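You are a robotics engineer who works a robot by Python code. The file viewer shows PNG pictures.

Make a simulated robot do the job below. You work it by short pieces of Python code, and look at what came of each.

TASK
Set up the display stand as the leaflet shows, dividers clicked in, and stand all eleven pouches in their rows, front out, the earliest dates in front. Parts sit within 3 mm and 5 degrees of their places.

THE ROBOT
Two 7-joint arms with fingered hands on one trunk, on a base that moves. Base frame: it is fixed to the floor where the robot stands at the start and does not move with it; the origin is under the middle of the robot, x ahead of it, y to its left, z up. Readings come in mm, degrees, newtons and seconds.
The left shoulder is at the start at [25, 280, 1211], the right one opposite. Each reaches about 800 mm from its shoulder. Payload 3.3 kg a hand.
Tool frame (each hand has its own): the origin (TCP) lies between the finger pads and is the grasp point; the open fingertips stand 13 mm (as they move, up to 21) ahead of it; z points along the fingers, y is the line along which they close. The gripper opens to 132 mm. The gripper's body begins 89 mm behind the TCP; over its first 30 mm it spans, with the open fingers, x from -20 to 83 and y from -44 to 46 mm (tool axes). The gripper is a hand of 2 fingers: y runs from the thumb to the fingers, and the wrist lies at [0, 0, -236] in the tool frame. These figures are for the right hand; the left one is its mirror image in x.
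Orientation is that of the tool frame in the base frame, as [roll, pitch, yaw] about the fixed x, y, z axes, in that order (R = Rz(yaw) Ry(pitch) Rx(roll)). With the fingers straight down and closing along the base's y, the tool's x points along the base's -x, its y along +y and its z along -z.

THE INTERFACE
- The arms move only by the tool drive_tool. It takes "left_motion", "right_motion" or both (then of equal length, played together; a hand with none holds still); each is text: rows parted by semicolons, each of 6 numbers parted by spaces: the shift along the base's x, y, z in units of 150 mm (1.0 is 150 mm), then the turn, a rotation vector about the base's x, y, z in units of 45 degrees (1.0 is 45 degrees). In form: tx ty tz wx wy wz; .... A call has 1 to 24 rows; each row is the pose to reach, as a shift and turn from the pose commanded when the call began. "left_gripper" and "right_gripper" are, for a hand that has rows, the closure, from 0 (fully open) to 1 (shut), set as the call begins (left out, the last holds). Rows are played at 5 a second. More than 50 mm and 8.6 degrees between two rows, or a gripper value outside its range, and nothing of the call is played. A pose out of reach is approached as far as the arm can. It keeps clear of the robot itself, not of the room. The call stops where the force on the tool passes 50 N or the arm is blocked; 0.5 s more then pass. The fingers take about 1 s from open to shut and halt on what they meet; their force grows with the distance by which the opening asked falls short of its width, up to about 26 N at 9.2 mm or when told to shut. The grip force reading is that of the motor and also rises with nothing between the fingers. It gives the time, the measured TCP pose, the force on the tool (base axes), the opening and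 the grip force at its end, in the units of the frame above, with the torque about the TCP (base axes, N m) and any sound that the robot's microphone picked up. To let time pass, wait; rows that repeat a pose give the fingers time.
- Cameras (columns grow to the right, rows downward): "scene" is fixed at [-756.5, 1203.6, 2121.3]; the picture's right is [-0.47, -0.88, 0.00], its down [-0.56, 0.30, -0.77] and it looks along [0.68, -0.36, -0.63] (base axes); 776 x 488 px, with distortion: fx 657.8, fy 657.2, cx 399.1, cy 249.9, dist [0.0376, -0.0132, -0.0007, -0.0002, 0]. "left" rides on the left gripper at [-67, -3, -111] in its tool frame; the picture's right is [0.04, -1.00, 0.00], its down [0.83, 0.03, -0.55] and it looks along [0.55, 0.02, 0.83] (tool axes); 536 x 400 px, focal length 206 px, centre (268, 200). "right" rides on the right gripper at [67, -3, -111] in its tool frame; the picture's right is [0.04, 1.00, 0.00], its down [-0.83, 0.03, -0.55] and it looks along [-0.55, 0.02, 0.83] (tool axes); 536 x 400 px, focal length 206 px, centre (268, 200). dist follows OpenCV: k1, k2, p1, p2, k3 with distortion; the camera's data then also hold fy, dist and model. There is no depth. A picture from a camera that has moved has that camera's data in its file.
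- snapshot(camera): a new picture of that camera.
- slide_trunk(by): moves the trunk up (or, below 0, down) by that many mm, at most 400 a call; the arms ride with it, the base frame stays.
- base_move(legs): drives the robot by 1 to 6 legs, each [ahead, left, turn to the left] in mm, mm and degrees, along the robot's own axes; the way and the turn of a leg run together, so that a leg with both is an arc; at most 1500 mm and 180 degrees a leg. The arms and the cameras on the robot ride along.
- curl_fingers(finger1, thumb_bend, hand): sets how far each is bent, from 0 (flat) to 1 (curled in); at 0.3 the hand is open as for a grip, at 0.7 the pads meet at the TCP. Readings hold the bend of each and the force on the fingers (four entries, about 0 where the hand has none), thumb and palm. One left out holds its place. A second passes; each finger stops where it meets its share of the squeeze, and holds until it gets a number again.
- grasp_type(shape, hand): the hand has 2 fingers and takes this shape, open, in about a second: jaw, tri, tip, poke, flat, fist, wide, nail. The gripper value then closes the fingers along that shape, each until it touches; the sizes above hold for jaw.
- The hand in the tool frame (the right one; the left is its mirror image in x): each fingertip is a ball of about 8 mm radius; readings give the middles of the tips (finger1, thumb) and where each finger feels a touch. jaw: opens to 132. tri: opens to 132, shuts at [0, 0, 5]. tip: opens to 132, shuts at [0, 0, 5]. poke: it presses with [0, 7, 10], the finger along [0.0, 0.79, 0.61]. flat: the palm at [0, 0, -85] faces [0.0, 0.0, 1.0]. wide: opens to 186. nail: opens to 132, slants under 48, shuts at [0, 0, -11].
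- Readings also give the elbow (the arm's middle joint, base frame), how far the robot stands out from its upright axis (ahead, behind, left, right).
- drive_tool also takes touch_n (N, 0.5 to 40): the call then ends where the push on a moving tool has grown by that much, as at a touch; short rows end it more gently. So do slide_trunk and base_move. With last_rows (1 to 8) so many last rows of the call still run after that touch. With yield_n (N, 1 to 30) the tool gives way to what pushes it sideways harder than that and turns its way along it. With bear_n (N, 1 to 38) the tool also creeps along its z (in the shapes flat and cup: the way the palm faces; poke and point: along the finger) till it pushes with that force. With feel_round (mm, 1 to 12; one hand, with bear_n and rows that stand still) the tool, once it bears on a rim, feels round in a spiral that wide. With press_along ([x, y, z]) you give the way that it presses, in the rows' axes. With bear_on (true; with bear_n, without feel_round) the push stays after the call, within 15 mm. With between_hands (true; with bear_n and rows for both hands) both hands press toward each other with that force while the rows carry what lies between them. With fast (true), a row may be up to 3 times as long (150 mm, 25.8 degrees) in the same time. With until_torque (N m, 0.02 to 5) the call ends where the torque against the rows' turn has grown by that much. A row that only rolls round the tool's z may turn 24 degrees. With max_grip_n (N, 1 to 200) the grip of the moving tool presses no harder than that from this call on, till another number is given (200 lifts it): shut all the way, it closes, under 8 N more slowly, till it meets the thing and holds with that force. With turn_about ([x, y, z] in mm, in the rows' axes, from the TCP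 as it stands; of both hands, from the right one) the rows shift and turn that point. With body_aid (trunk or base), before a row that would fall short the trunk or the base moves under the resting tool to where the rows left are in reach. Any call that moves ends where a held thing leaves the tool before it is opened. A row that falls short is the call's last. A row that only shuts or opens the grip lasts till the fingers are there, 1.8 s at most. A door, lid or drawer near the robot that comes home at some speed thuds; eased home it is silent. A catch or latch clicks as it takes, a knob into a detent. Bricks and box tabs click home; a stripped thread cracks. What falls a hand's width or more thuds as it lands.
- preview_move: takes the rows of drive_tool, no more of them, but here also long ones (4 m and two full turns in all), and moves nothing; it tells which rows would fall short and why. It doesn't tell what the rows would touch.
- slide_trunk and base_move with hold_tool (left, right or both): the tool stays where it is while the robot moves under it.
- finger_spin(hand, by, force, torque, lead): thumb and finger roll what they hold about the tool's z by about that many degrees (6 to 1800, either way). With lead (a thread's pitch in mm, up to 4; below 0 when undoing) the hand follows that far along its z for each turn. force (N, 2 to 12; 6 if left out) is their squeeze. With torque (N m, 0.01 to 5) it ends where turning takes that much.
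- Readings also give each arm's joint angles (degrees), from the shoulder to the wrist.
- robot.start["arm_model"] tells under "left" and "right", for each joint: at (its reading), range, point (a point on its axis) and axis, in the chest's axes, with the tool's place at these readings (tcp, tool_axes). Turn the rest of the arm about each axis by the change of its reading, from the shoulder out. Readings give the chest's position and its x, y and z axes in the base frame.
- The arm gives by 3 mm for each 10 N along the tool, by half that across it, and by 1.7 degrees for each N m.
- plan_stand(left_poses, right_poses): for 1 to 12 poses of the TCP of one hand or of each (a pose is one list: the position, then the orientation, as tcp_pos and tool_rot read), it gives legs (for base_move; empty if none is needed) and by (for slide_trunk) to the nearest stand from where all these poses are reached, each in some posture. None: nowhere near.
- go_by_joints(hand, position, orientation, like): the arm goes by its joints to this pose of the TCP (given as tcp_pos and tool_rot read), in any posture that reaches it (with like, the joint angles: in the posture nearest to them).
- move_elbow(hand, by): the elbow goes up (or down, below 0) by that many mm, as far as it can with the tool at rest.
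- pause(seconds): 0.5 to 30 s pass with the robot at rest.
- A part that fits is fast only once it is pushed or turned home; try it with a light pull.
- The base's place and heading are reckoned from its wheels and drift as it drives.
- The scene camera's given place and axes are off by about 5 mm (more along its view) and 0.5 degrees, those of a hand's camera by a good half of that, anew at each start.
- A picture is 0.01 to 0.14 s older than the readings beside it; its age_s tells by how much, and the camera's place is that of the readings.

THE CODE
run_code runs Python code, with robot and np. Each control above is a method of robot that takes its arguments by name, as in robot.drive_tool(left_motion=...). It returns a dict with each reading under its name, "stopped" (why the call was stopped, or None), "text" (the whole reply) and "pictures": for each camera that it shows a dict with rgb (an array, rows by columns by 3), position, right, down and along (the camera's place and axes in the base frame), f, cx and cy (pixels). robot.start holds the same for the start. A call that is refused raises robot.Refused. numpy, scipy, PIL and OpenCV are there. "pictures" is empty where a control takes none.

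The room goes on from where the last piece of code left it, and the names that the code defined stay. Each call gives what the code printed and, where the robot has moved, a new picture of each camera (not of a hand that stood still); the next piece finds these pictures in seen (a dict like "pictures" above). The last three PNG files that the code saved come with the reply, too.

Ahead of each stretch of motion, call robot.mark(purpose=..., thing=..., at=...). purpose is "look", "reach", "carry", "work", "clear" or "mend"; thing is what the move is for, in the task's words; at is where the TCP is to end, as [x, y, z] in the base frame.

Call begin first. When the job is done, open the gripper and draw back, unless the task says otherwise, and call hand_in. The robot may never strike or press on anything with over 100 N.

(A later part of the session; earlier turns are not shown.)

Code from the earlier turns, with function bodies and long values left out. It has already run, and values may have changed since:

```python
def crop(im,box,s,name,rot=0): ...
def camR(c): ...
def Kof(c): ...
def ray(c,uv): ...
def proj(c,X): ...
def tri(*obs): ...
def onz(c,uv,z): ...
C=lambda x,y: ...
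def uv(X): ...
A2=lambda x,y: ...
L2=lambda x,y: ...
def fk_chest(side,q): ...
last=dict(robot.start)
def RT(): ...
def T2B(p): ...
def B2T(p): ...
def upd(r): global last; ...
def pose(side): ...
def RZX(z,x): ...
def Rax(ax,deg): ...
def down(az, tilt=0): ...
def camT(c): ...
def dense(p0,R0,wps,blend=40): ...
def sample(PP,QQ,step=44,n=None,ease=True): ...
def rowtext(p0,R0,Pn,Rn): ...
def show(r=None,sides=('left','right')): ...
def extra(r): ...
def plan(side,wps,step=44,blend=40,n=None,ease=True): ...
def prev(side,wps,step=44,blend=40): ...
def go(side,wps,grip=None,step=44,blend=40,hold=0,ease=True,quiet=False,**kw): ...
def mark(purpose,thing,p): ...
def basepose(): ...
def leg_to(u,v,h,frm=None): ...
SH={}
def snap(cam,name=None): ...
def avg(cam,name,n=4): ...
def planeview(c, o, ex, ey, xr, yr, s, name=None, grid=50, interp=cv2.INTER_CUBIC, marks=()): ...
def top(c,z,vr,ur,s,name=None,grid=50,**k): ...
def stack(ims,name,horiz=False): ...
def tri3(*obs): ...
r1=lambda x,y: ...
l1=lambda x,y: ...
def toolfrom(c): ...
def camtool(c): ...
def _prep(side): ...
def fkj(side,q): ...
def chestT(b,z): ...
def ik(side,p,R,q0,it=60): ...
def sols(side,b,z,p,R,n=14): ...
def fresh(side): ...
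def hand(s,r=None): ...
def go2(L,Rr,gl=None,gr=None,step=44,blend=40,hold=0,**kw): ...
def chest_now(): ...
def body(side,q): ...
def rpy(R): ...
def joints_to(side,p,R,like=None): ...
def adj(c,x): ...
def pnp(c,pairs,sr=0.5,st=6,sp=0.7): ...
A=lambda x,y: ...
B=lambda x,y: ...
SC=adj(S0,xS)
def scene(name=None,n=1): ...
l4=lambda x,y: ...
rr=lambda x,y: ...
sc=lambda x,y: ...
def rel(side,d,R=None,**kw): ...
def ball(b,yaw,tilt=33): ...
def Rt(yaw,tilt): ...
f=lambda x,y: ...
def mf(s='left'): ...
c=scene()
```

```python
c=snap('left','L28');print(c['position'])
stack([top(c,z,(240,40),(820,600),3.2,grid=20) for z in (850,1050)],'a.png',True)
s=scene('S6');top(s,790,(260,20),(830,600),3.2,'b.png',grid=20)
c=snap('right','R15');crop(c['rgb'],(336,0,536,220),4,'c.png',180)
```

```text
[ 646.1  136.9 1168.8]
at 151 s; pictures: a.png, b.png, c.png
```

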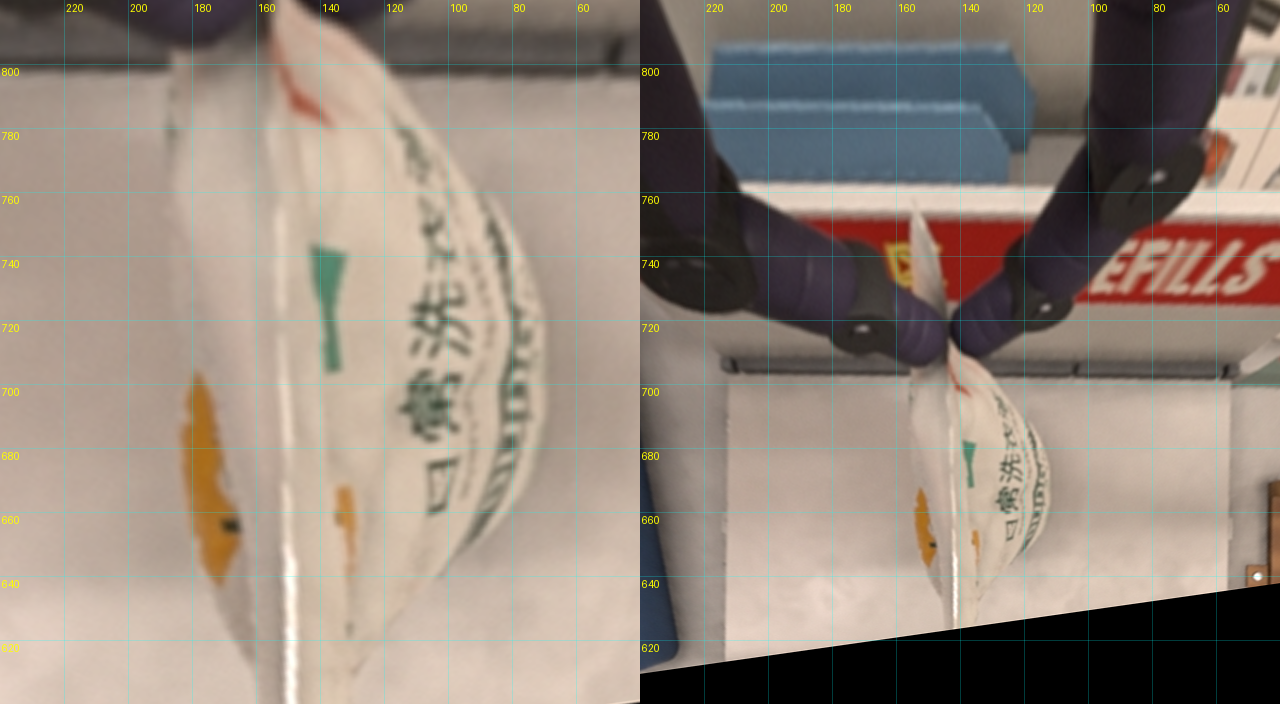

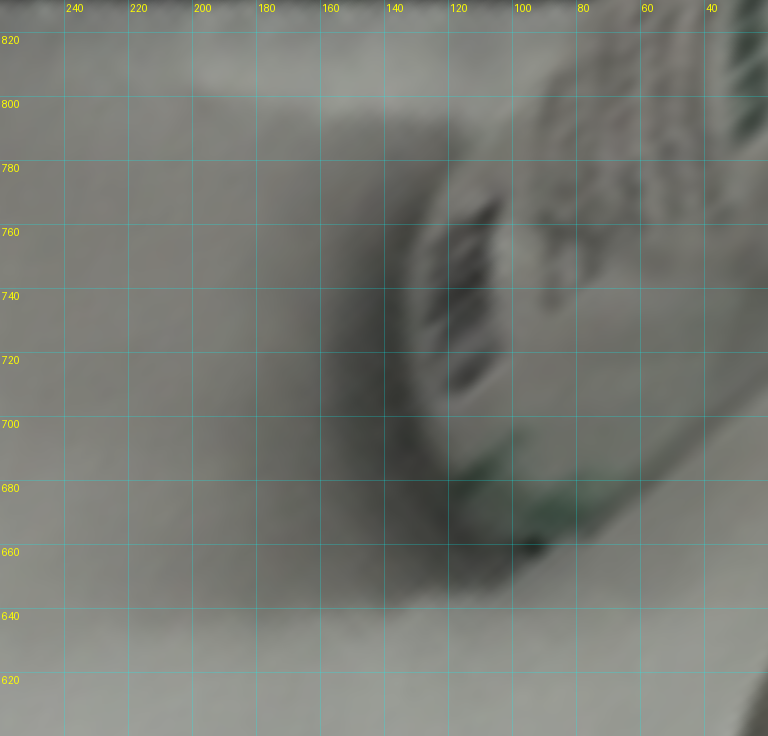

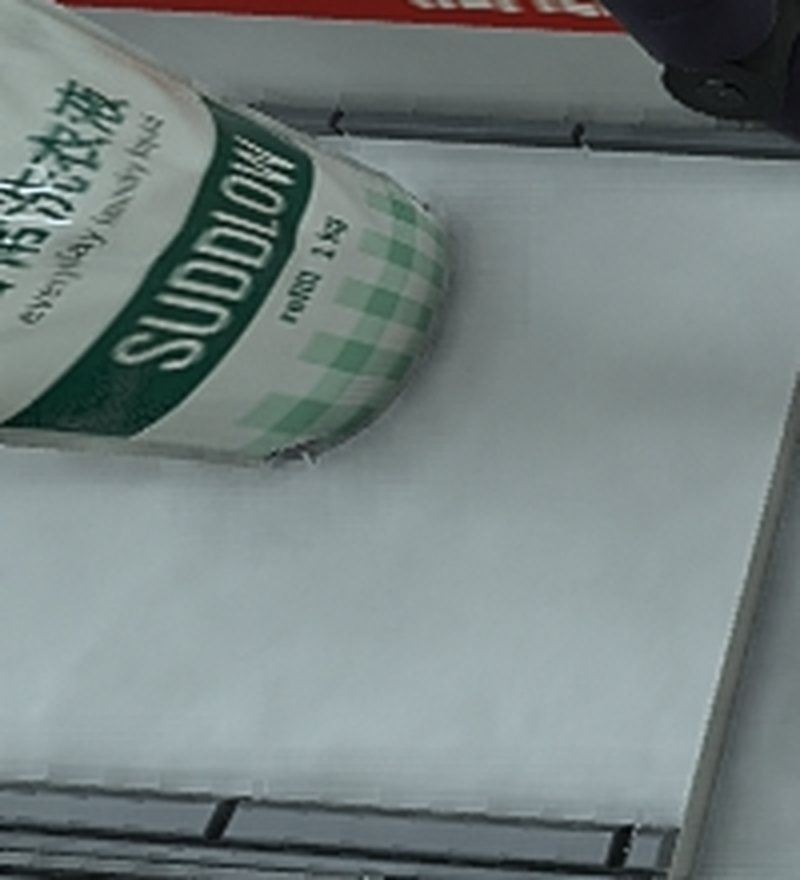

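```python
mark('mend','white pouch',(702,136,1003))
r=rel('left',[0,-6,-11],step=6,ease=False)
p,R=pose('left')
r=go('left',[(p+[-2,-2,-14],None),((702,136,1003),Rt(8,0))],grip=0.79,step=9,blend=4,ease=False)
hand('left')
c=snap('left','L29');crop(c['rgb'],(100,0,436,330),3,'a.png',180)
c=scene();crop(c['rgb'],(380,130,500,290),6,'b.png')
```

```text
>> left joints allow a turn about the tool's z of: [90.0, -90.0]
t 152.4 stopped: None {}
left p [ 711.4  141.1 1047.5] z [0.003, 0.002, -1.0] x [0.984, 0.181, 0.003] F [-0.7  1.9  1.2] M [0.02, -0.01, 0.01] w 0.0 gf 0.1 
   q [125.4, -11.0, -118.7, 64.7, -72.6, 44.8, 85.0] elbow [ 547.3  296.3 1358.5]
  >> left joints allow a turn about the tool's z of: [100.0, -90.0]
t 154.2 stopped: None {}
left p [ 701.   135.8 1003.7] z [0.003, 0.0, -1.0] x [0.99, 0.141, 0.003] F [-0.   1.3 -0.7] M [0.0, 0.0, 0.0] w 28.4 gf 0.0 
   q [120.0, -9.0, -115.8, 71.2, -70.1, 36.2, 88.6] elbow [ 561.7  304.8 1335.6]
{'ft_force': [-0.4, 1.2, -0.7], 'ft_torque': [0.0, 0.0, 0.0], 'gripper_width': 28.4, 'finger_force': 0.0, 'shape': 'jaw', 'bend': [0.62, 0.61], 'finger forces': [0.0, 0.1, 0.0, 0.0, 0.0, 0.1], 'fingertips': [[-0.4, 21.2, 5.4], [0.4, -22.0, 3.5]]}
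at 154 s; pictures: scene, left, a.png, b.png
```

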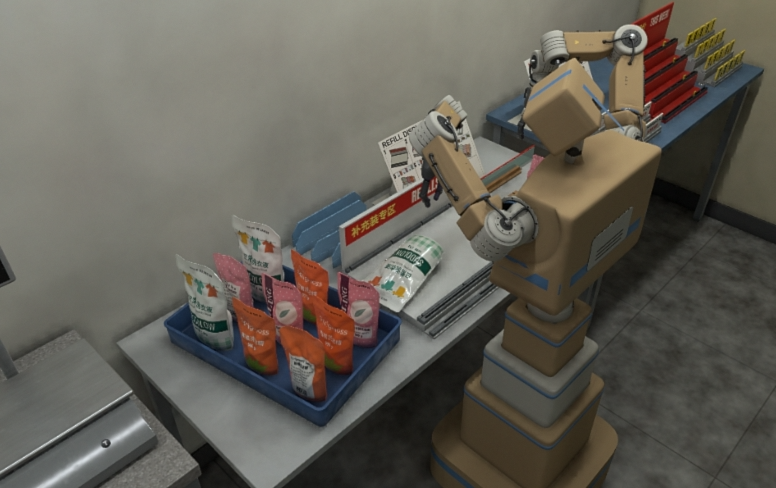

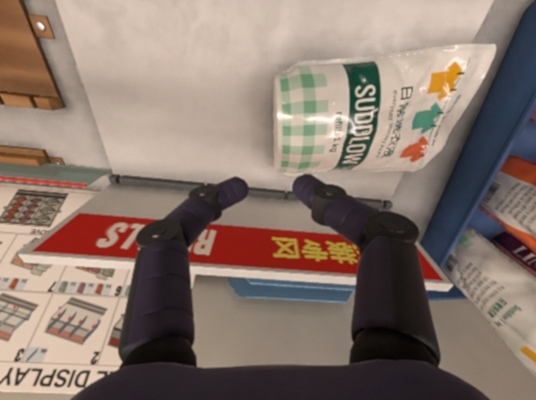

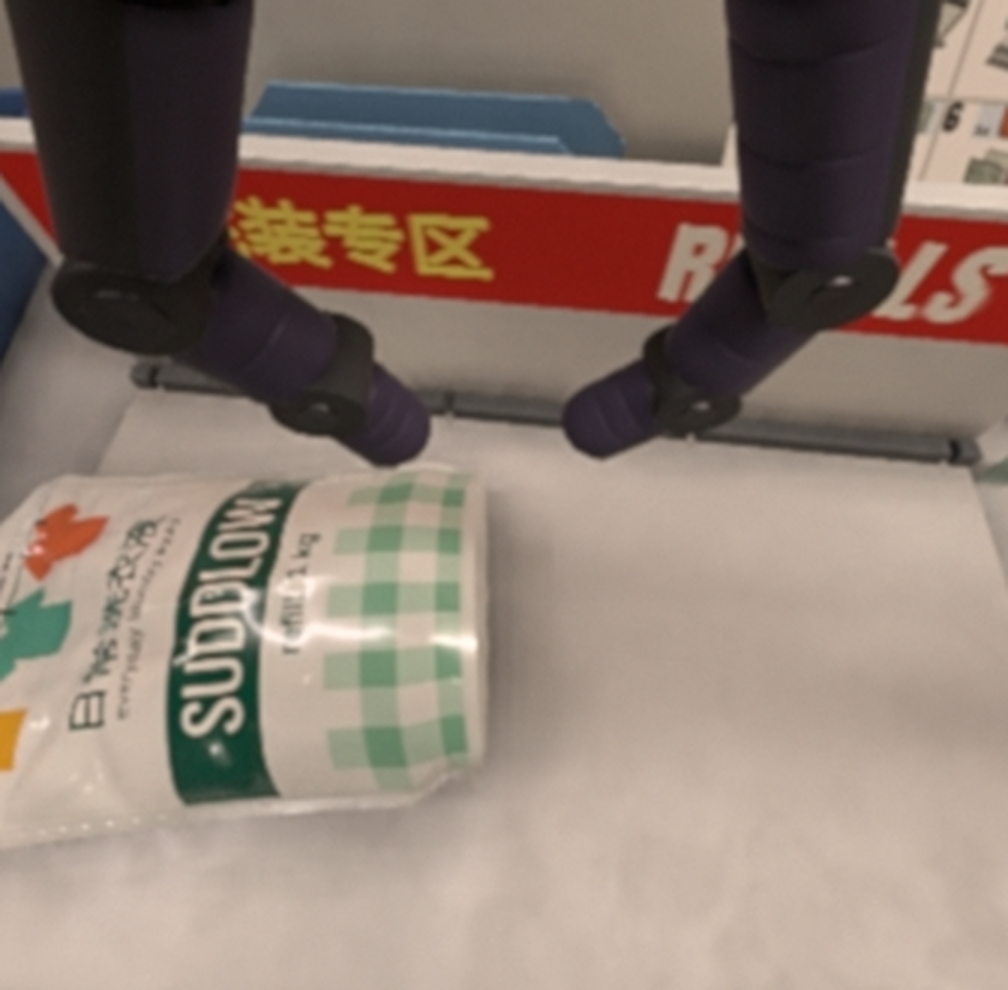

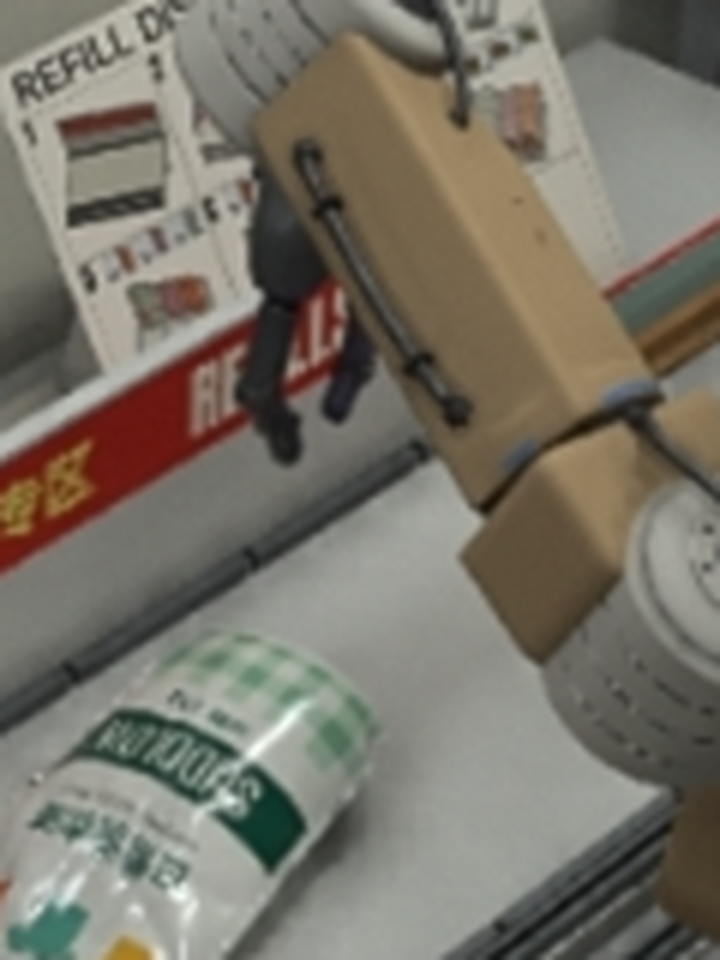

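```python
c=avg('left','L29',2);print(c['position'])
s=scene('S7',2)
stack([top(c,798,(480,280),(780,540),3.6,grid=20),top(s,798,(480,280),(780,540),3.6,grid=20)],'a.png',True)
```

```text
[ 634.8  129.  1114.1]
at 154 s; pictures: a.png
```

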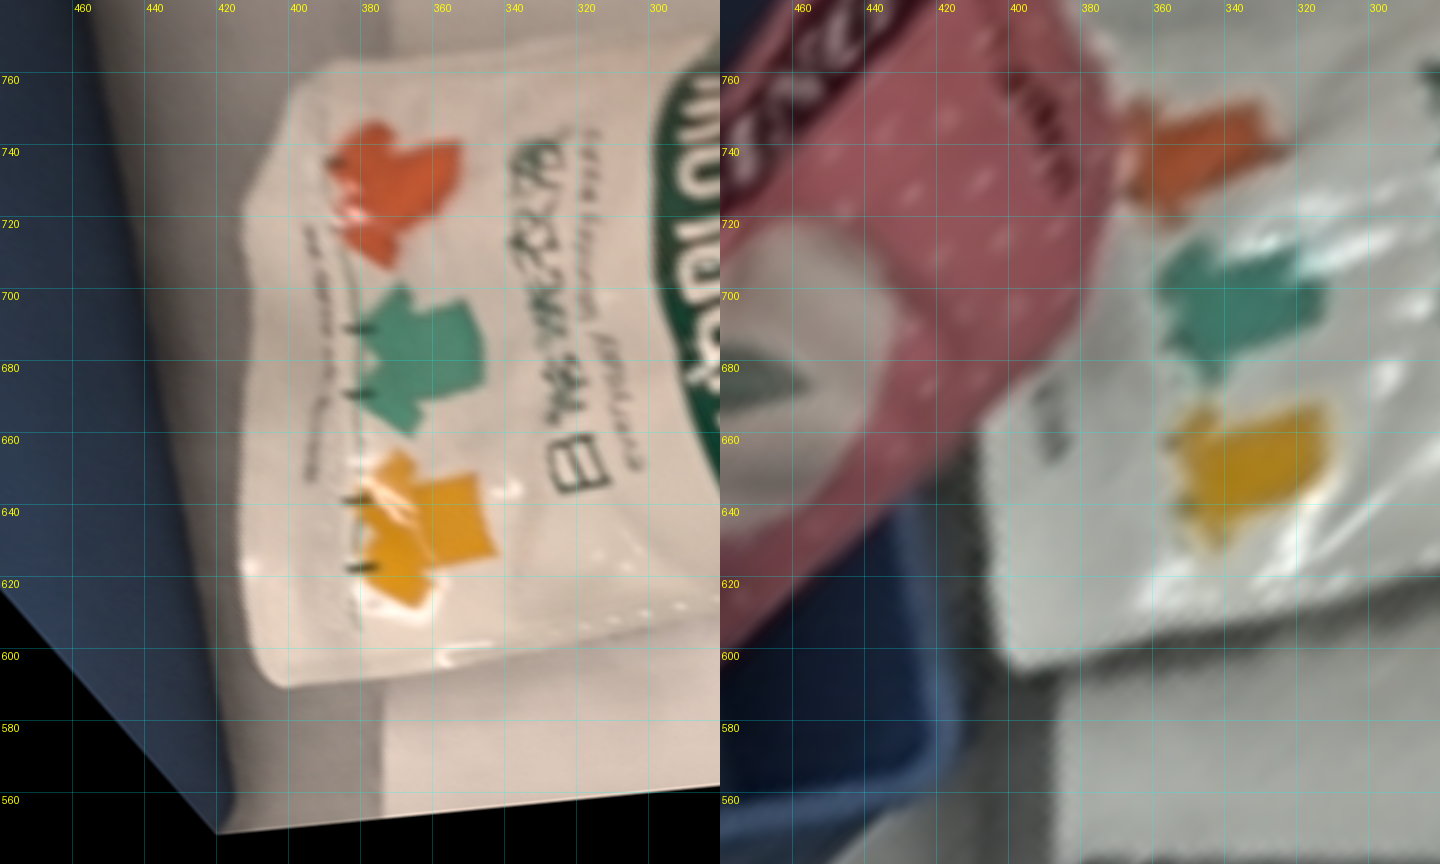

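```python
for p,R in [((790,442,1090),down(5)),((790,442,1040),down(5)),((790,442,1090),down(5,-8)),((810,444,1090),down(5,-12)),((810,444,1035),down(5,-12))]:
    s=[x for x in sols('left',basepose(),1211,p,R,16) if x[1][2]<0 and x[1][1]<90]
    print(p,R[:,2].round(2),[(round(x[0]),x[1].round(0)) for x in s[:1]])
TB=np.array([0,-33.5,5.])
wa=[((690,300,950),Rt(30,15)),ball((672,420,850),66,31),ball((674,422,812),72,33)]
prev('left',wa)
```

```text
(790, 442, 1090) [ 0.  0. -1.] []
(790, 442, 1040) [ 0.  0. -1.] [(1, array([ 119.,   17., -135.,   47.,  -83.,   44.,   27.]))]
(790, 442, 1090) [ 0.1  0.  -1. ] [(9, array([ 133.,   24., -138.,   68.,  -72.,   40.,   43.]))]
(810, 444, 1090) [ 0.2  0.  -1. ] [(2, array([ 125.,   27., -121.,   61.,  -82.,   26.,   36.]))]
(810, 444, 1035) [ 0.2  0.  -1. ] [(4, array([ 117.,   32., -114.,   67.,  -80.,   17.,   40.]))]
11 rows: every row is in reach
left fingertips at the last pose, as now bent (base frame): [[558.0, 606.0, 841.0], [521.0, 609.0, 819.0]]
at 154 s; pictures: scene
```

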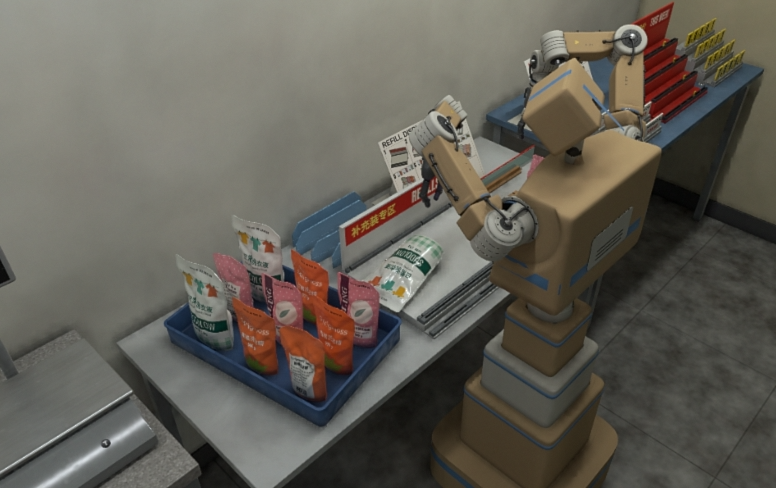

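```python
mark('mend','white pouch',wa[-1][0])
r=go('left',wa,grip=0.62,step=40,blend=25)
c=avg('left','L30',2);print(c['position']);crop(c['rgb'],(0,0,536,400),2,'a.png',180)
top(c,795,(460,330),(760,570),5,'b.png',grid=10)
```

```text
>> left joints allow a turn about the tool's z of: [280.0, -70.0]
t 157.8 stopped: None {}
left p [699.8 410.4 833. ] z [0.502, -0.204, -0.841] x [0.379, 0.925, 0.002] F [-0.2  0.3  0.4] M [0.01, -0.0, -0.01] w 50.9 gf 0.0 
   q [91.4, 64.8, -123.4, 118.9, -27.2, -28.1, 105.3] elbow [ 456.2  632.4 1193.4]
[616.7 371.5 925.3]
at 158 s; pictures: scene, left, a.png, b.png
```

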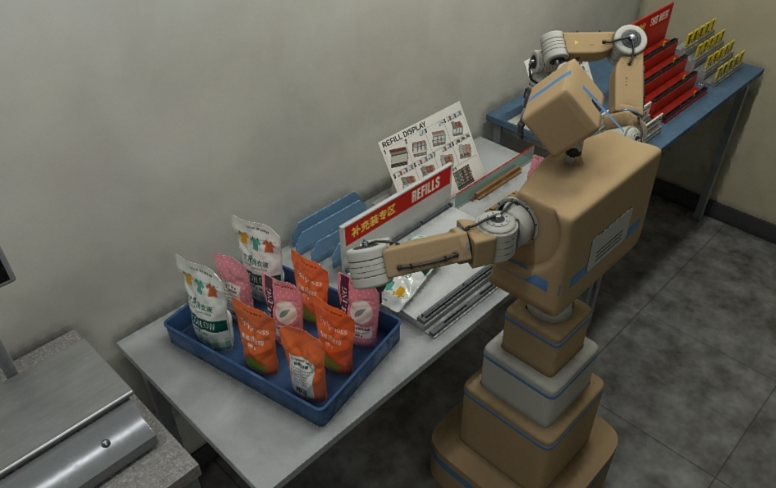

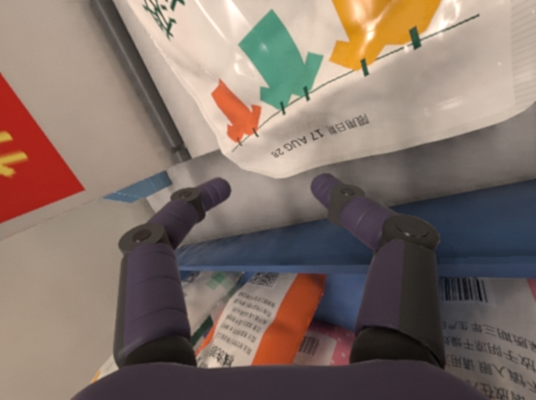

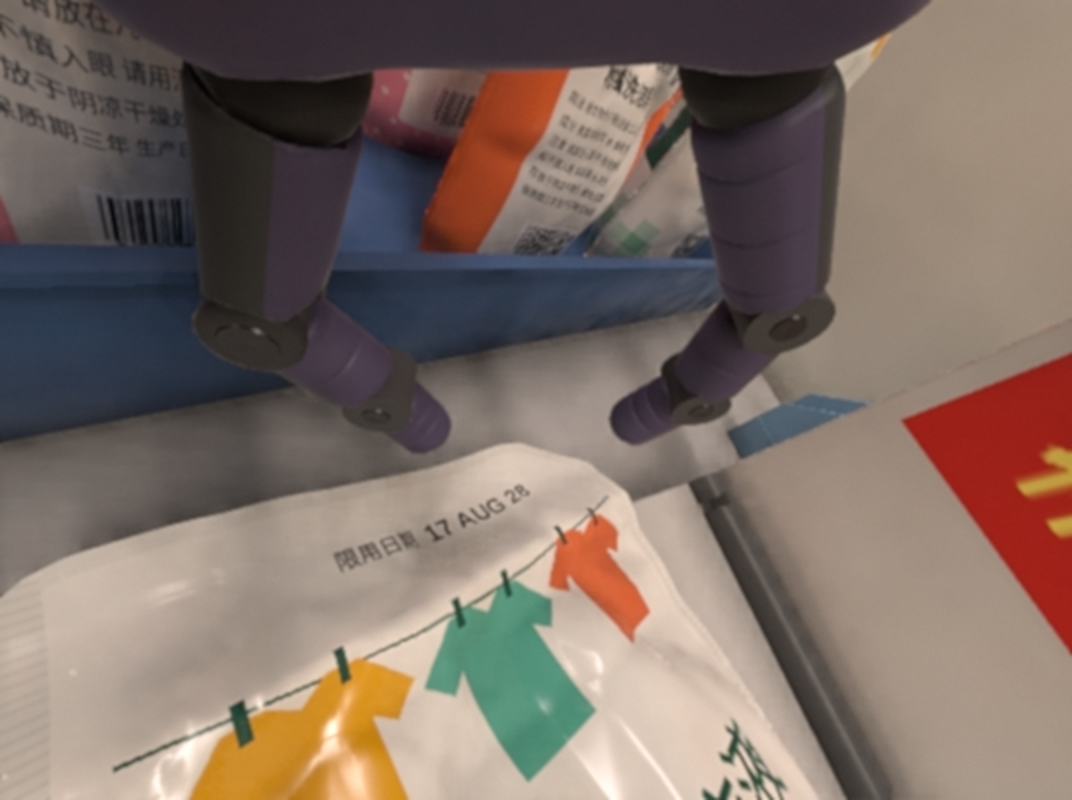

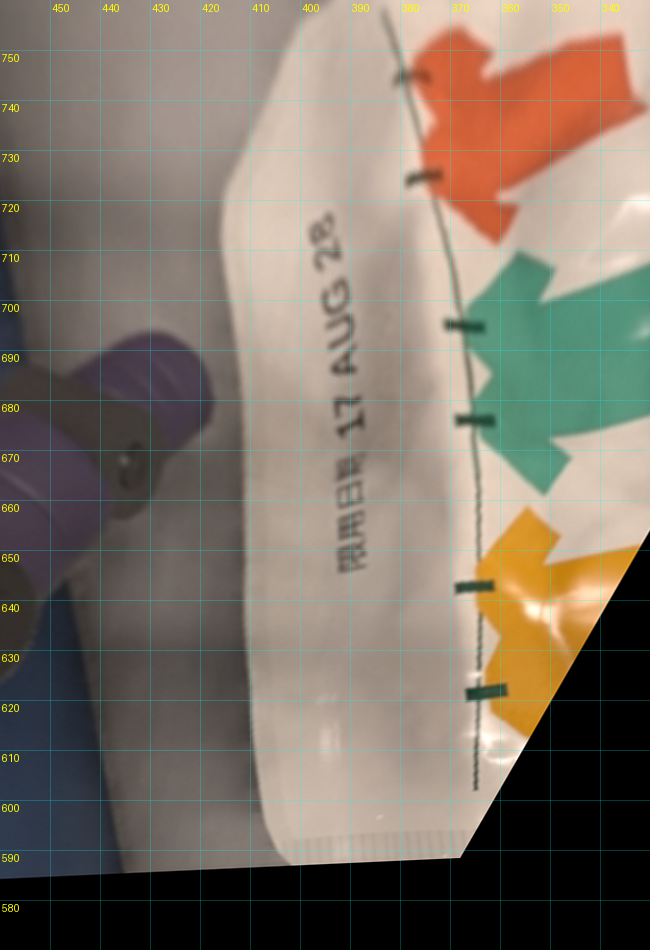

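```python
mark('reach','white pouch lying on the stand',(680,362,830))
w=[ball((674,423,782),72,33),ball((676,391,782),72,33),ball((676,390,792),72,33),ball((676,386,800),70,34),ball((676,384,804),50,37),ball((676,383,805),13,38)]
r=go('left',w[:4],step=8,blend=2,touch_n=6,ease=False)
if not r['stopped']: r=go('left',w[4:],step=34,blend=8,touch_n=7)
c=snap('left','L31');crop(c['rgb'],(0,0,536,400),2.2,'a.png',180);hand('left')
top(c,812,(440,300),(760,580),4,'b.png',grid=10)
```

```text
>> left joints allow a turn about the tool's z of: [280.0, -70.0]
t 161.3 stopped: None {}
left p [696.5 377.8 824. ] z [0.506, -0.23, -0.831] x [0.407, 0.914, -0.005] F [0.2 2.  1.2] M [0.03, 0.03, -0.06] w 49.3 gf 0.0 
   q [86.9, 60.6, -121.4, 119.4, -24.8, -32.0, 105.5] elbow [ 469.   616.3 1182.6]
  >> left joints allow a turn about the tool's z of: [230.0, -130.0]
t 164.2 stopped: None {}
left p [682.  359.6 829.7] z [0.103, -0.607, -0.788] x [0.987, 0.16, 0.005] F [ 0.4  2.2 -0.2] M [0.06, -0.06, 0.02] w 50.6 gf 0.1 
   q [89.0, 57.8, -121.7, 94.9, -27.9, 21.8, 50.4] elbow [ 485.3  610.2 1190.1]
{'ft_force': [-0.3, 2.2, -0.2], 'ft_torque': [0.08, -0.04, 0.02], 'gripper_width': 50.6, 'finger_force': 0.1, 'shape': 'jaw', 'bend': [0.55, 0.55], 'finger forces': [0.0, 0.1, 0.0, 0.0, 0.0, 0.0], 'fingertips': [[0.4, 33.5, 5.3], [0.0, -33.6, 4.5]]}
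at 164 s; pictures: scene, left, a.png, b.png
```

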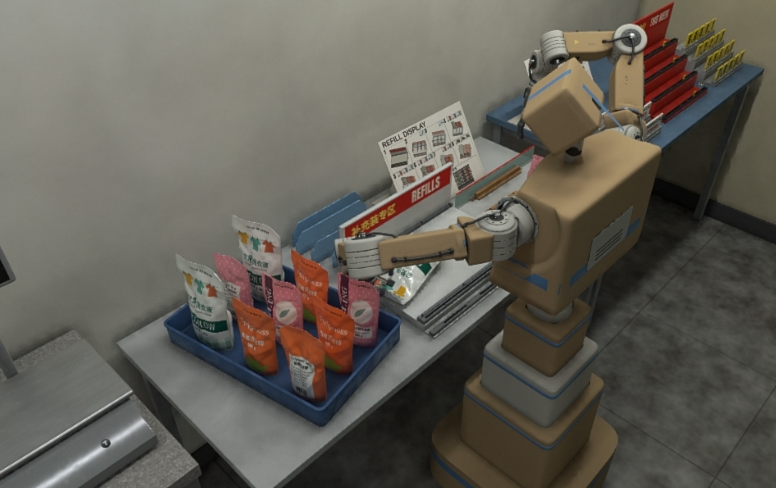

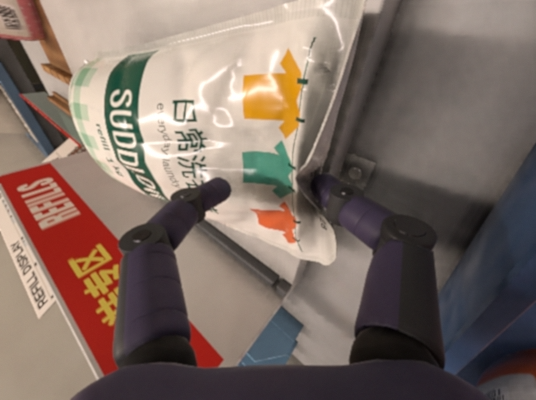

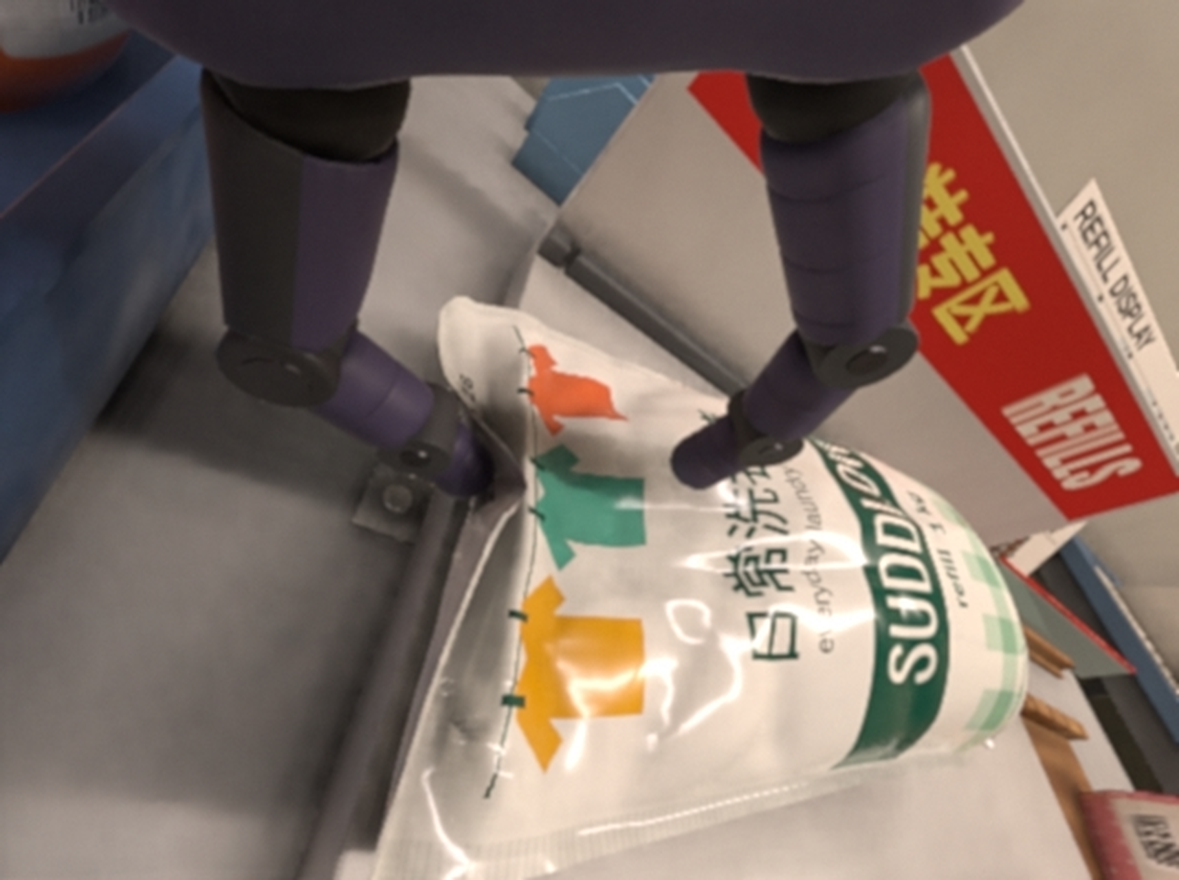

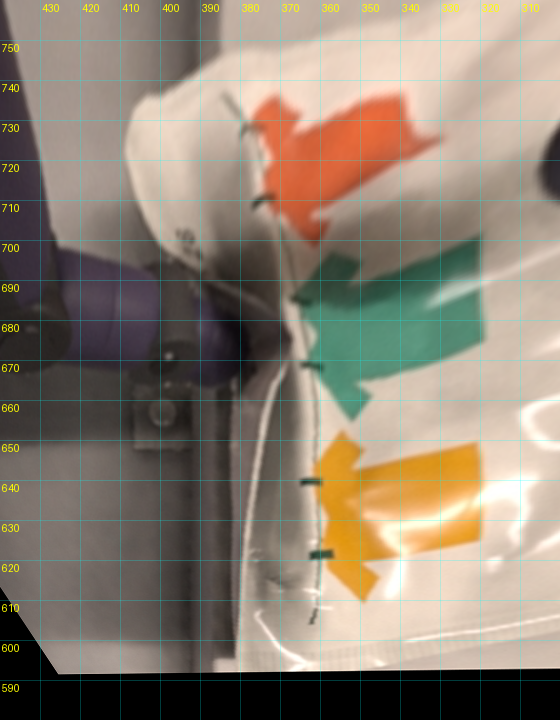

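```python
p,R=ball((676,386,804),13,28)
r=go('left',[(p,R)],step=30)
r=go('left',[(pose('left')[0]+[-1,10,0],None)],grip=0.96,step=2.5,ease=False,hold=1)
r=upd(robot.curl_fingers(finger1=0.8,thumb_bend=0.8,hand='left'));extra(r);hand('left')
c=snap('left','L32');crop(c['rgb'],(0,0,536,400),2.2,'a.png',180)
```

```text
>> left joints allow a turn about the tool's z of: [230.0, -120.0]
t 165.6 stopped: None {}
left p [679.5 359.  825. ] z [0.069, -0.471, -0.88] x [0.988, 0.151, -0.003] F [0.7 1.4 0.4] M [0.01, -0.03, -0.03] w 49.3 gf 0.1 
   q [94.9, 52.3, -125.1, 98.0, -34.5, 14.6, 56.0] elbow [ 505.5  589.5 1206.1]
  >> left joints allow a turn about the tool's z of: [230.0, -120.0]
t 167.3 stopped: None {}
left p [678.5 368.5 824.7] z [0.068, -0.471, -0.88] x [0.989, 0.15, -0.003] F [-1.1  1.8  0.3] M [0.02, -0.08, -0.02] w 9.9 gf 16.6 
   q [93.0, 54.3, -121.7, 97.3, -37.4, 15.0, 53.4] elbow [ 499.4  598.3 1201.1]
{'ft_force': [-0.6, 2.5, 0.3], 'mean force': [-1.56, 2.43, -0.08], 'ft_torque': [0.06, -0.01, 0.03], 'gripper_width': 2.1, 'finger_force': 0.0, 'shape': 'fingers', 'bend': [0.73, 0.68], 'finger forces': [0.0, 0.0, 0.1, 0.0, 0.0, 0.0], 'fingertips': [[0.8, 3.8, -1.7], [0.7, -10.9, 3.8]]}
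at 169 s; pictures: scene, left, a.png
```

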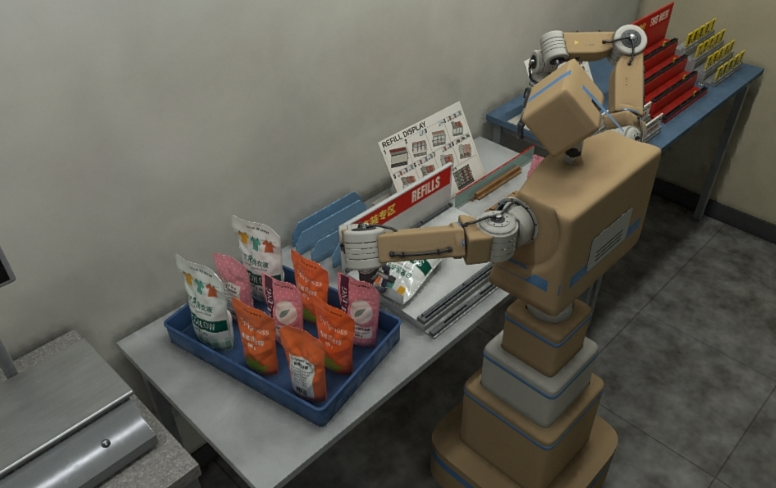

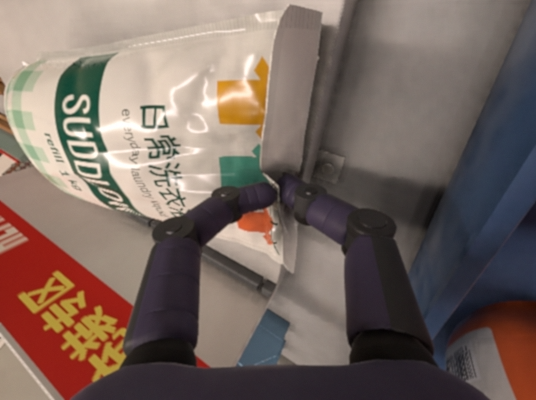

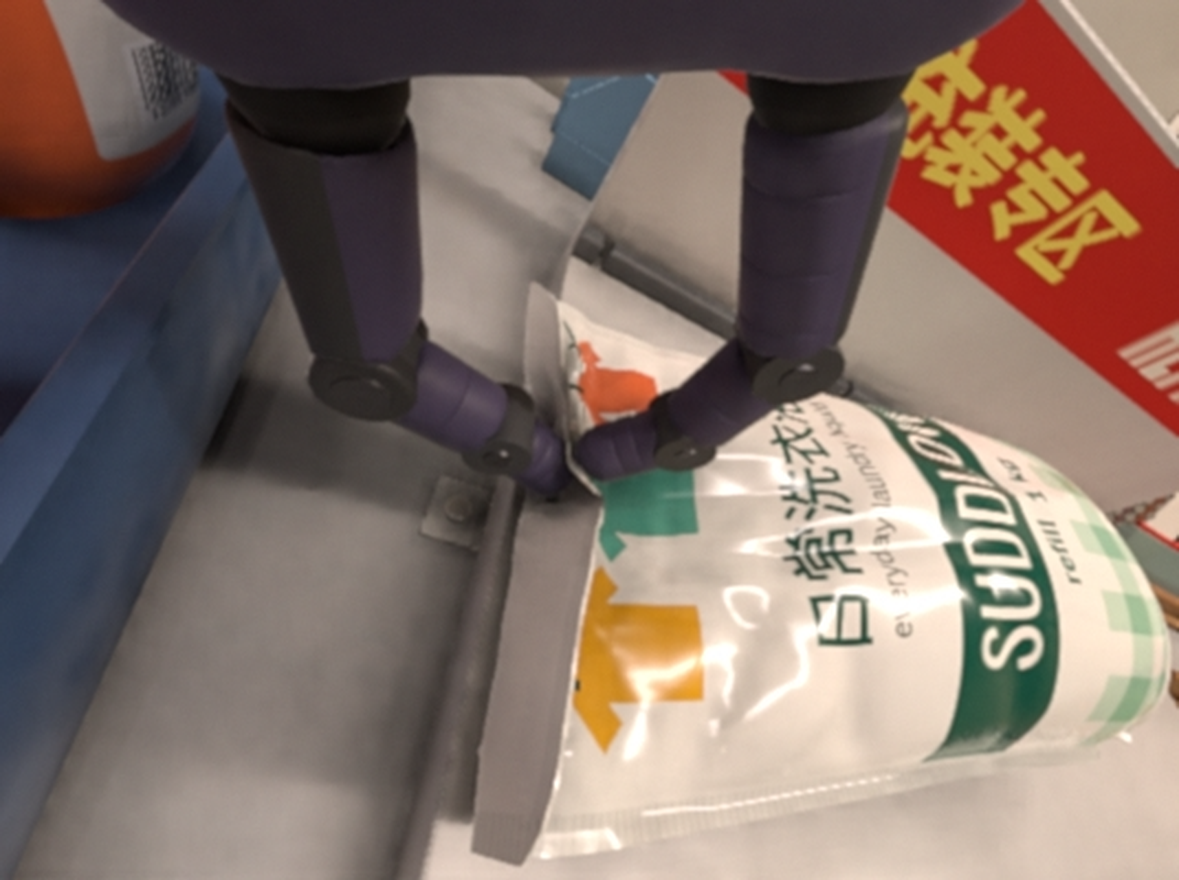

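```python
mark('mend','white pouch',(679,372,811))
r=go('left',[((679,373,827),Rt(9,8))],step=30)
r=go('left',[((679,372,811),None)],grip=0.9,step=4,ease=False,touch_n=8)
hand('left')
c=snap('left','L33');crop(c['rgb'],(150,60,400,300),3.5,'a.png',180)
```

```text
>> left joints allow a turn about the tool's z of: [240.0, -110.0]
t 170.4 stopped: None {}
left p [679.3 372.4 827.2] z [0.02, -0.138, -0.99] x [0.988, 0.153, -0.002] F [0.3 1.7 0.7] M [0.02, -0.02, 0.01] w 2.3 gf 0.1 
   q [98.8, 40.2, -122.4, 99.7, -54.5, 4.2, 67.8] elbow [ 547.8  546.6 1227.6]
  >> left joints allow a turn about the tool's z of: [240.0, -110.0]
t 172.0 stopped: None {}
left p [680.  369.3 813. ] z [0.022, -0.143, -0.99] x [0.988, 0.153, 0.0] F [ 0.8 -2.5  6. ] M [-0.09, -0.04, -0.03] w 14.1 gf 6.1 
   q [96.4, 39.5, -122.5, 97.9, -52.8, 3.2, 66.7] elbow [ 549.9  541.4 1216.1]
{'ft_force': [1.5, -2.1, 6.0], 'ft_torque': [-0.07, -0.06, -0.03], 'gripper_width': 14.1, 'finger_force': 6.1, 'shape': 'jaw', 'bend': [0.7, 0.66], 'finger forces': [0.0, 0.0, 0.1, 0.1, 0.0, 0.0], 'fingertips': [[0.2, 10.0, 2.5], [-0.2, -11.6, 2.3]]}
at 172 s; pictures: scene, left, a.png
```

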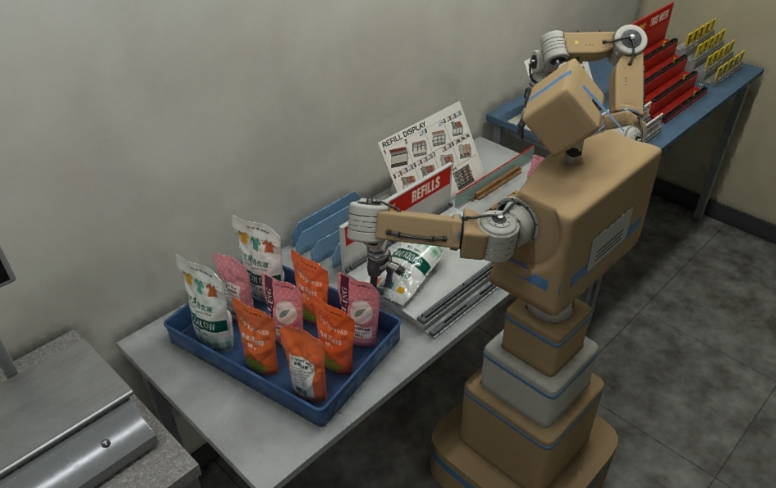

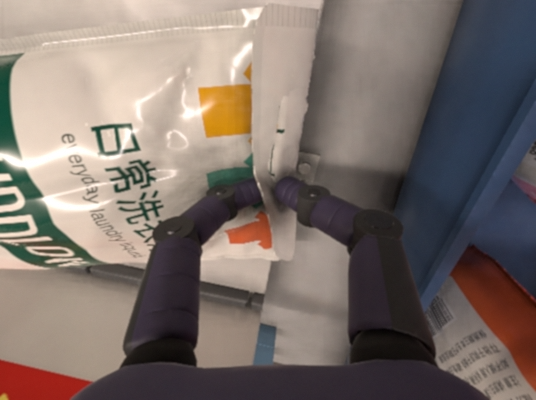

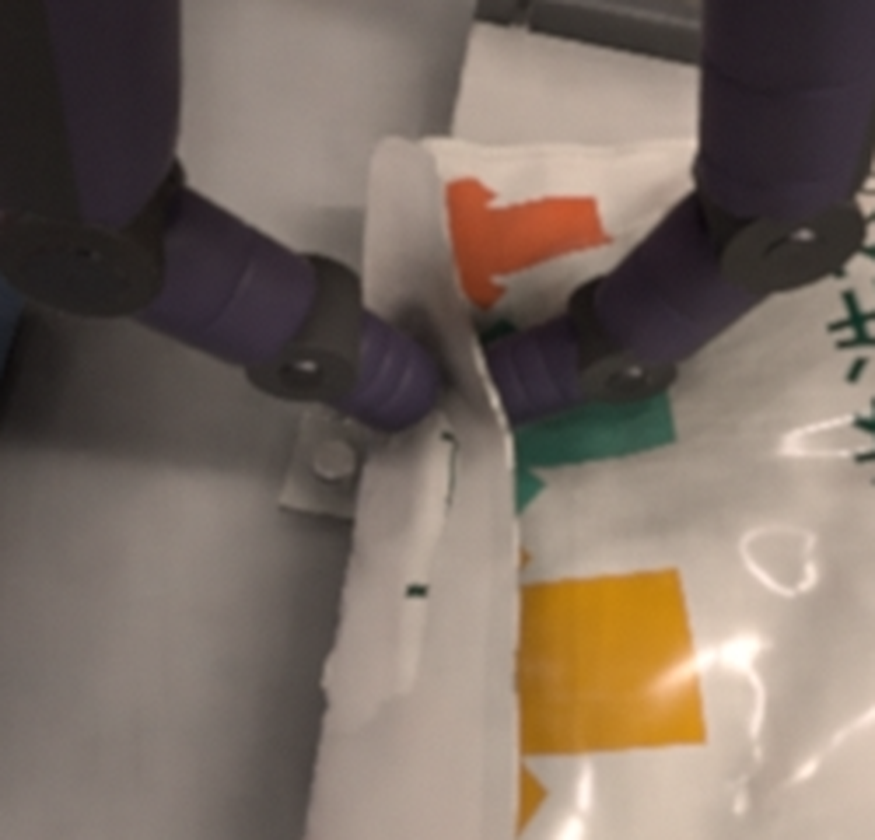

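```python
r=upd(robot.curl_fingers(finger1=0.7,thumb_bend=0.56,hand='left'));extra(r)
r=rel('left',[-2,12,-3],step=4,ease=False)
hand('left')
c=snap('left','L34');crop(c['rgb'],(150,40,420,300),3.5,'a.png',180)
```

```text
>> left joints allow a turn about the tool's z of: [240.0, -110.0]
t 174.5 stopped: None {}
left p [678.8 377.7 812. ] z [0.026, -0.146, -0.989] x [0.988, 0.151, 0.003] F [ 2.  -4.2  8. ] M [-0.22, -0.04, 0.03] w 33.3 gf 0.0 
   q [96.3, 41.4, -122.8, 98.0, -52.2, 3.2, 64.8] elbow [ 545.6  551.8 1215.3]
{'ft_force': [3.2, -3.4, 8.0], 'ft_torque': [-0.2, -0.11, 0.03], 'gripper_width': 33.3, 'finger_force': 0.0, 'shape': 'fingers', 'bend': [0.64, 0.56], 'finger forces': [0.1, 0.1, 0.0, 0.0, 0.0, 0.0], 'fingertips': [[-0.8, 15.9, 6.5], [0.2, -32.1, 4.8]]}
at 175 s; pictures: scene, left, a.png
```

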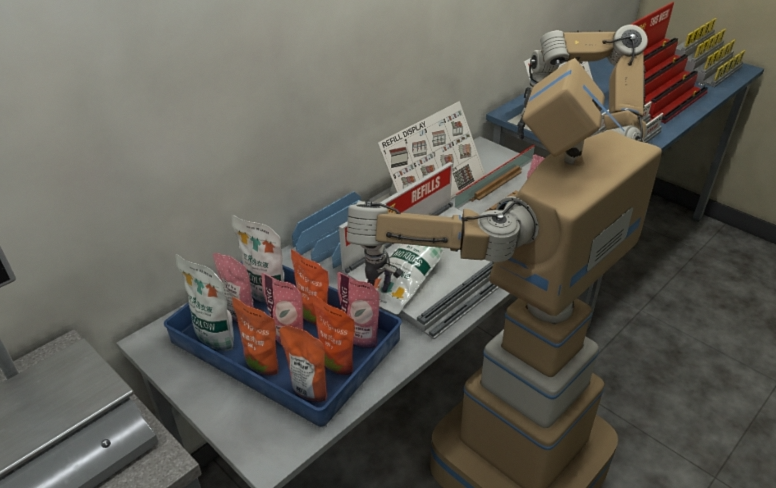

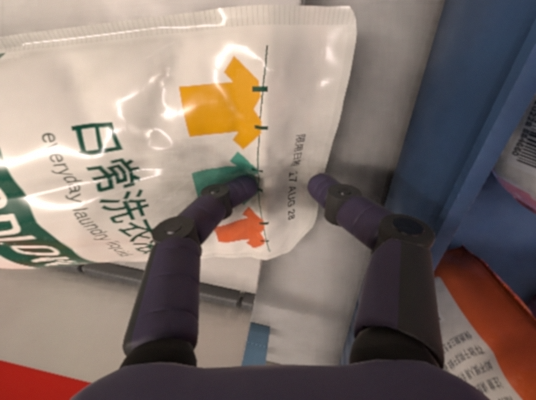

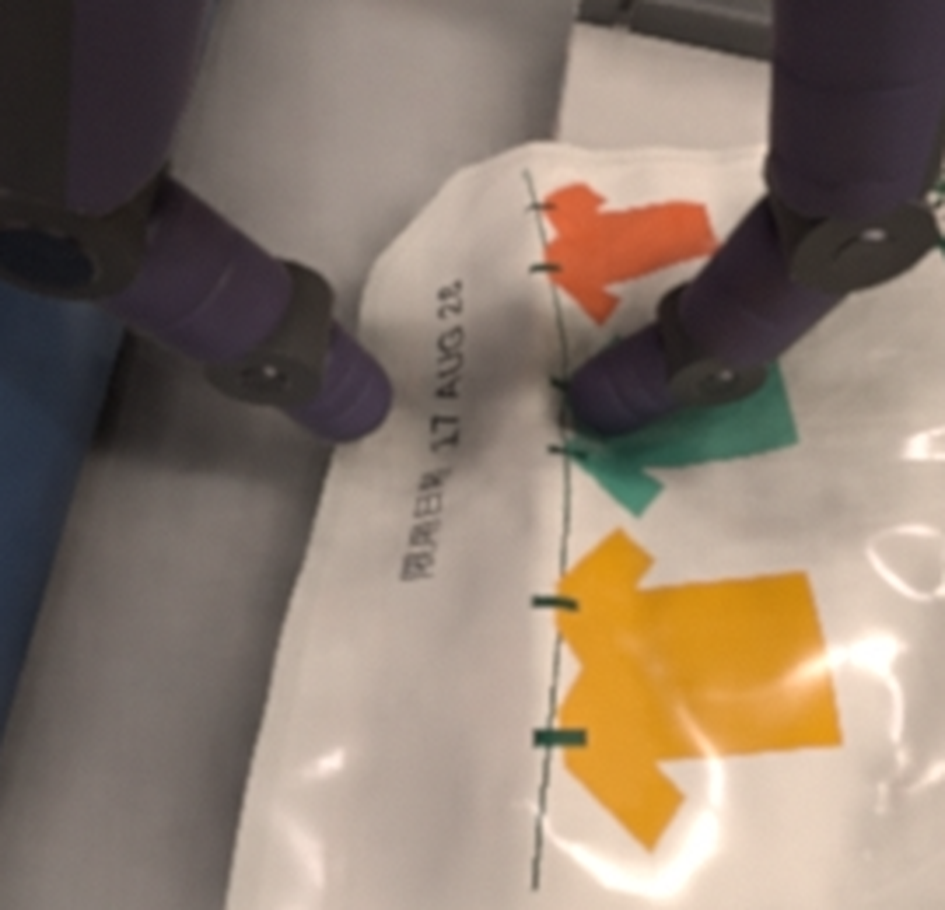

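```python
def tips(s='left'):
    p,R=pose(s);return [p+R@np.array(t) for t in last[s+'_fingertips']]
r=upd(robot.curl_fingers(thumb_bend=0.44,hand='left'));print(last['left_fingertips'],tips())
f1=tips()[0];o=np.array(last['left_fingertips'][0]);Rn=Rt(9,24.5)
r=go('left',[(f1+[0,0,-1]-Rn@o,Rn)],step=25,touch_n=9);print(tips())
hand('left')
c=snap('left','L35');crop(c['rgb'],(150,40,450,300),3.5,'a.png',180)
```

```text
[[-0.1, 16.1, 8.5], [-0.7, -51.4, 5.5]] [array([681.3, 360.7, 806.1]), array([670.5, 427.1, 799.1])]
  >> left joints allow a turn about the tool's z of: [230.0, -130.0]
t 179.7 stopped: None {}
left p [679.2 380.2 805.5] z [0.064, -0.406, -0.911] x [0.988, 0.156, 0.0] F [ 1.7 -5.9  8.7] M [-0.07, -0.02, 0.04] w 54.9 gf 1.2 
   q [92.1, 52.5, -123.0, 95.7, -38.3, 12.3, 53.3] elbow [ 507.4  593.9 1198.3]
[array([682.2, 360.9, 804.8]), array([671.9, 424.5, 780. ])]
{'ft_force': [3.4, -5.1, 8.7], 'ft_torque': [-0.06, -0.04, 0.04], 'gripper_width': 54.9, 'finger_force': 1.2, 'shape': 'fingers', 'bend': [0.63, 0.45], 'finger forces': [0.0, 0.1, 0.1, 0.0, 2.6, 0.0], 'fingertips': [[-0.1, 17.5, 8.7], [-0.3, -51.4, 4.8]], 'touch': [None, [-0.9, -69.8, -54.3]]}
at 180 s; pictures: scene, left, a.png
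```

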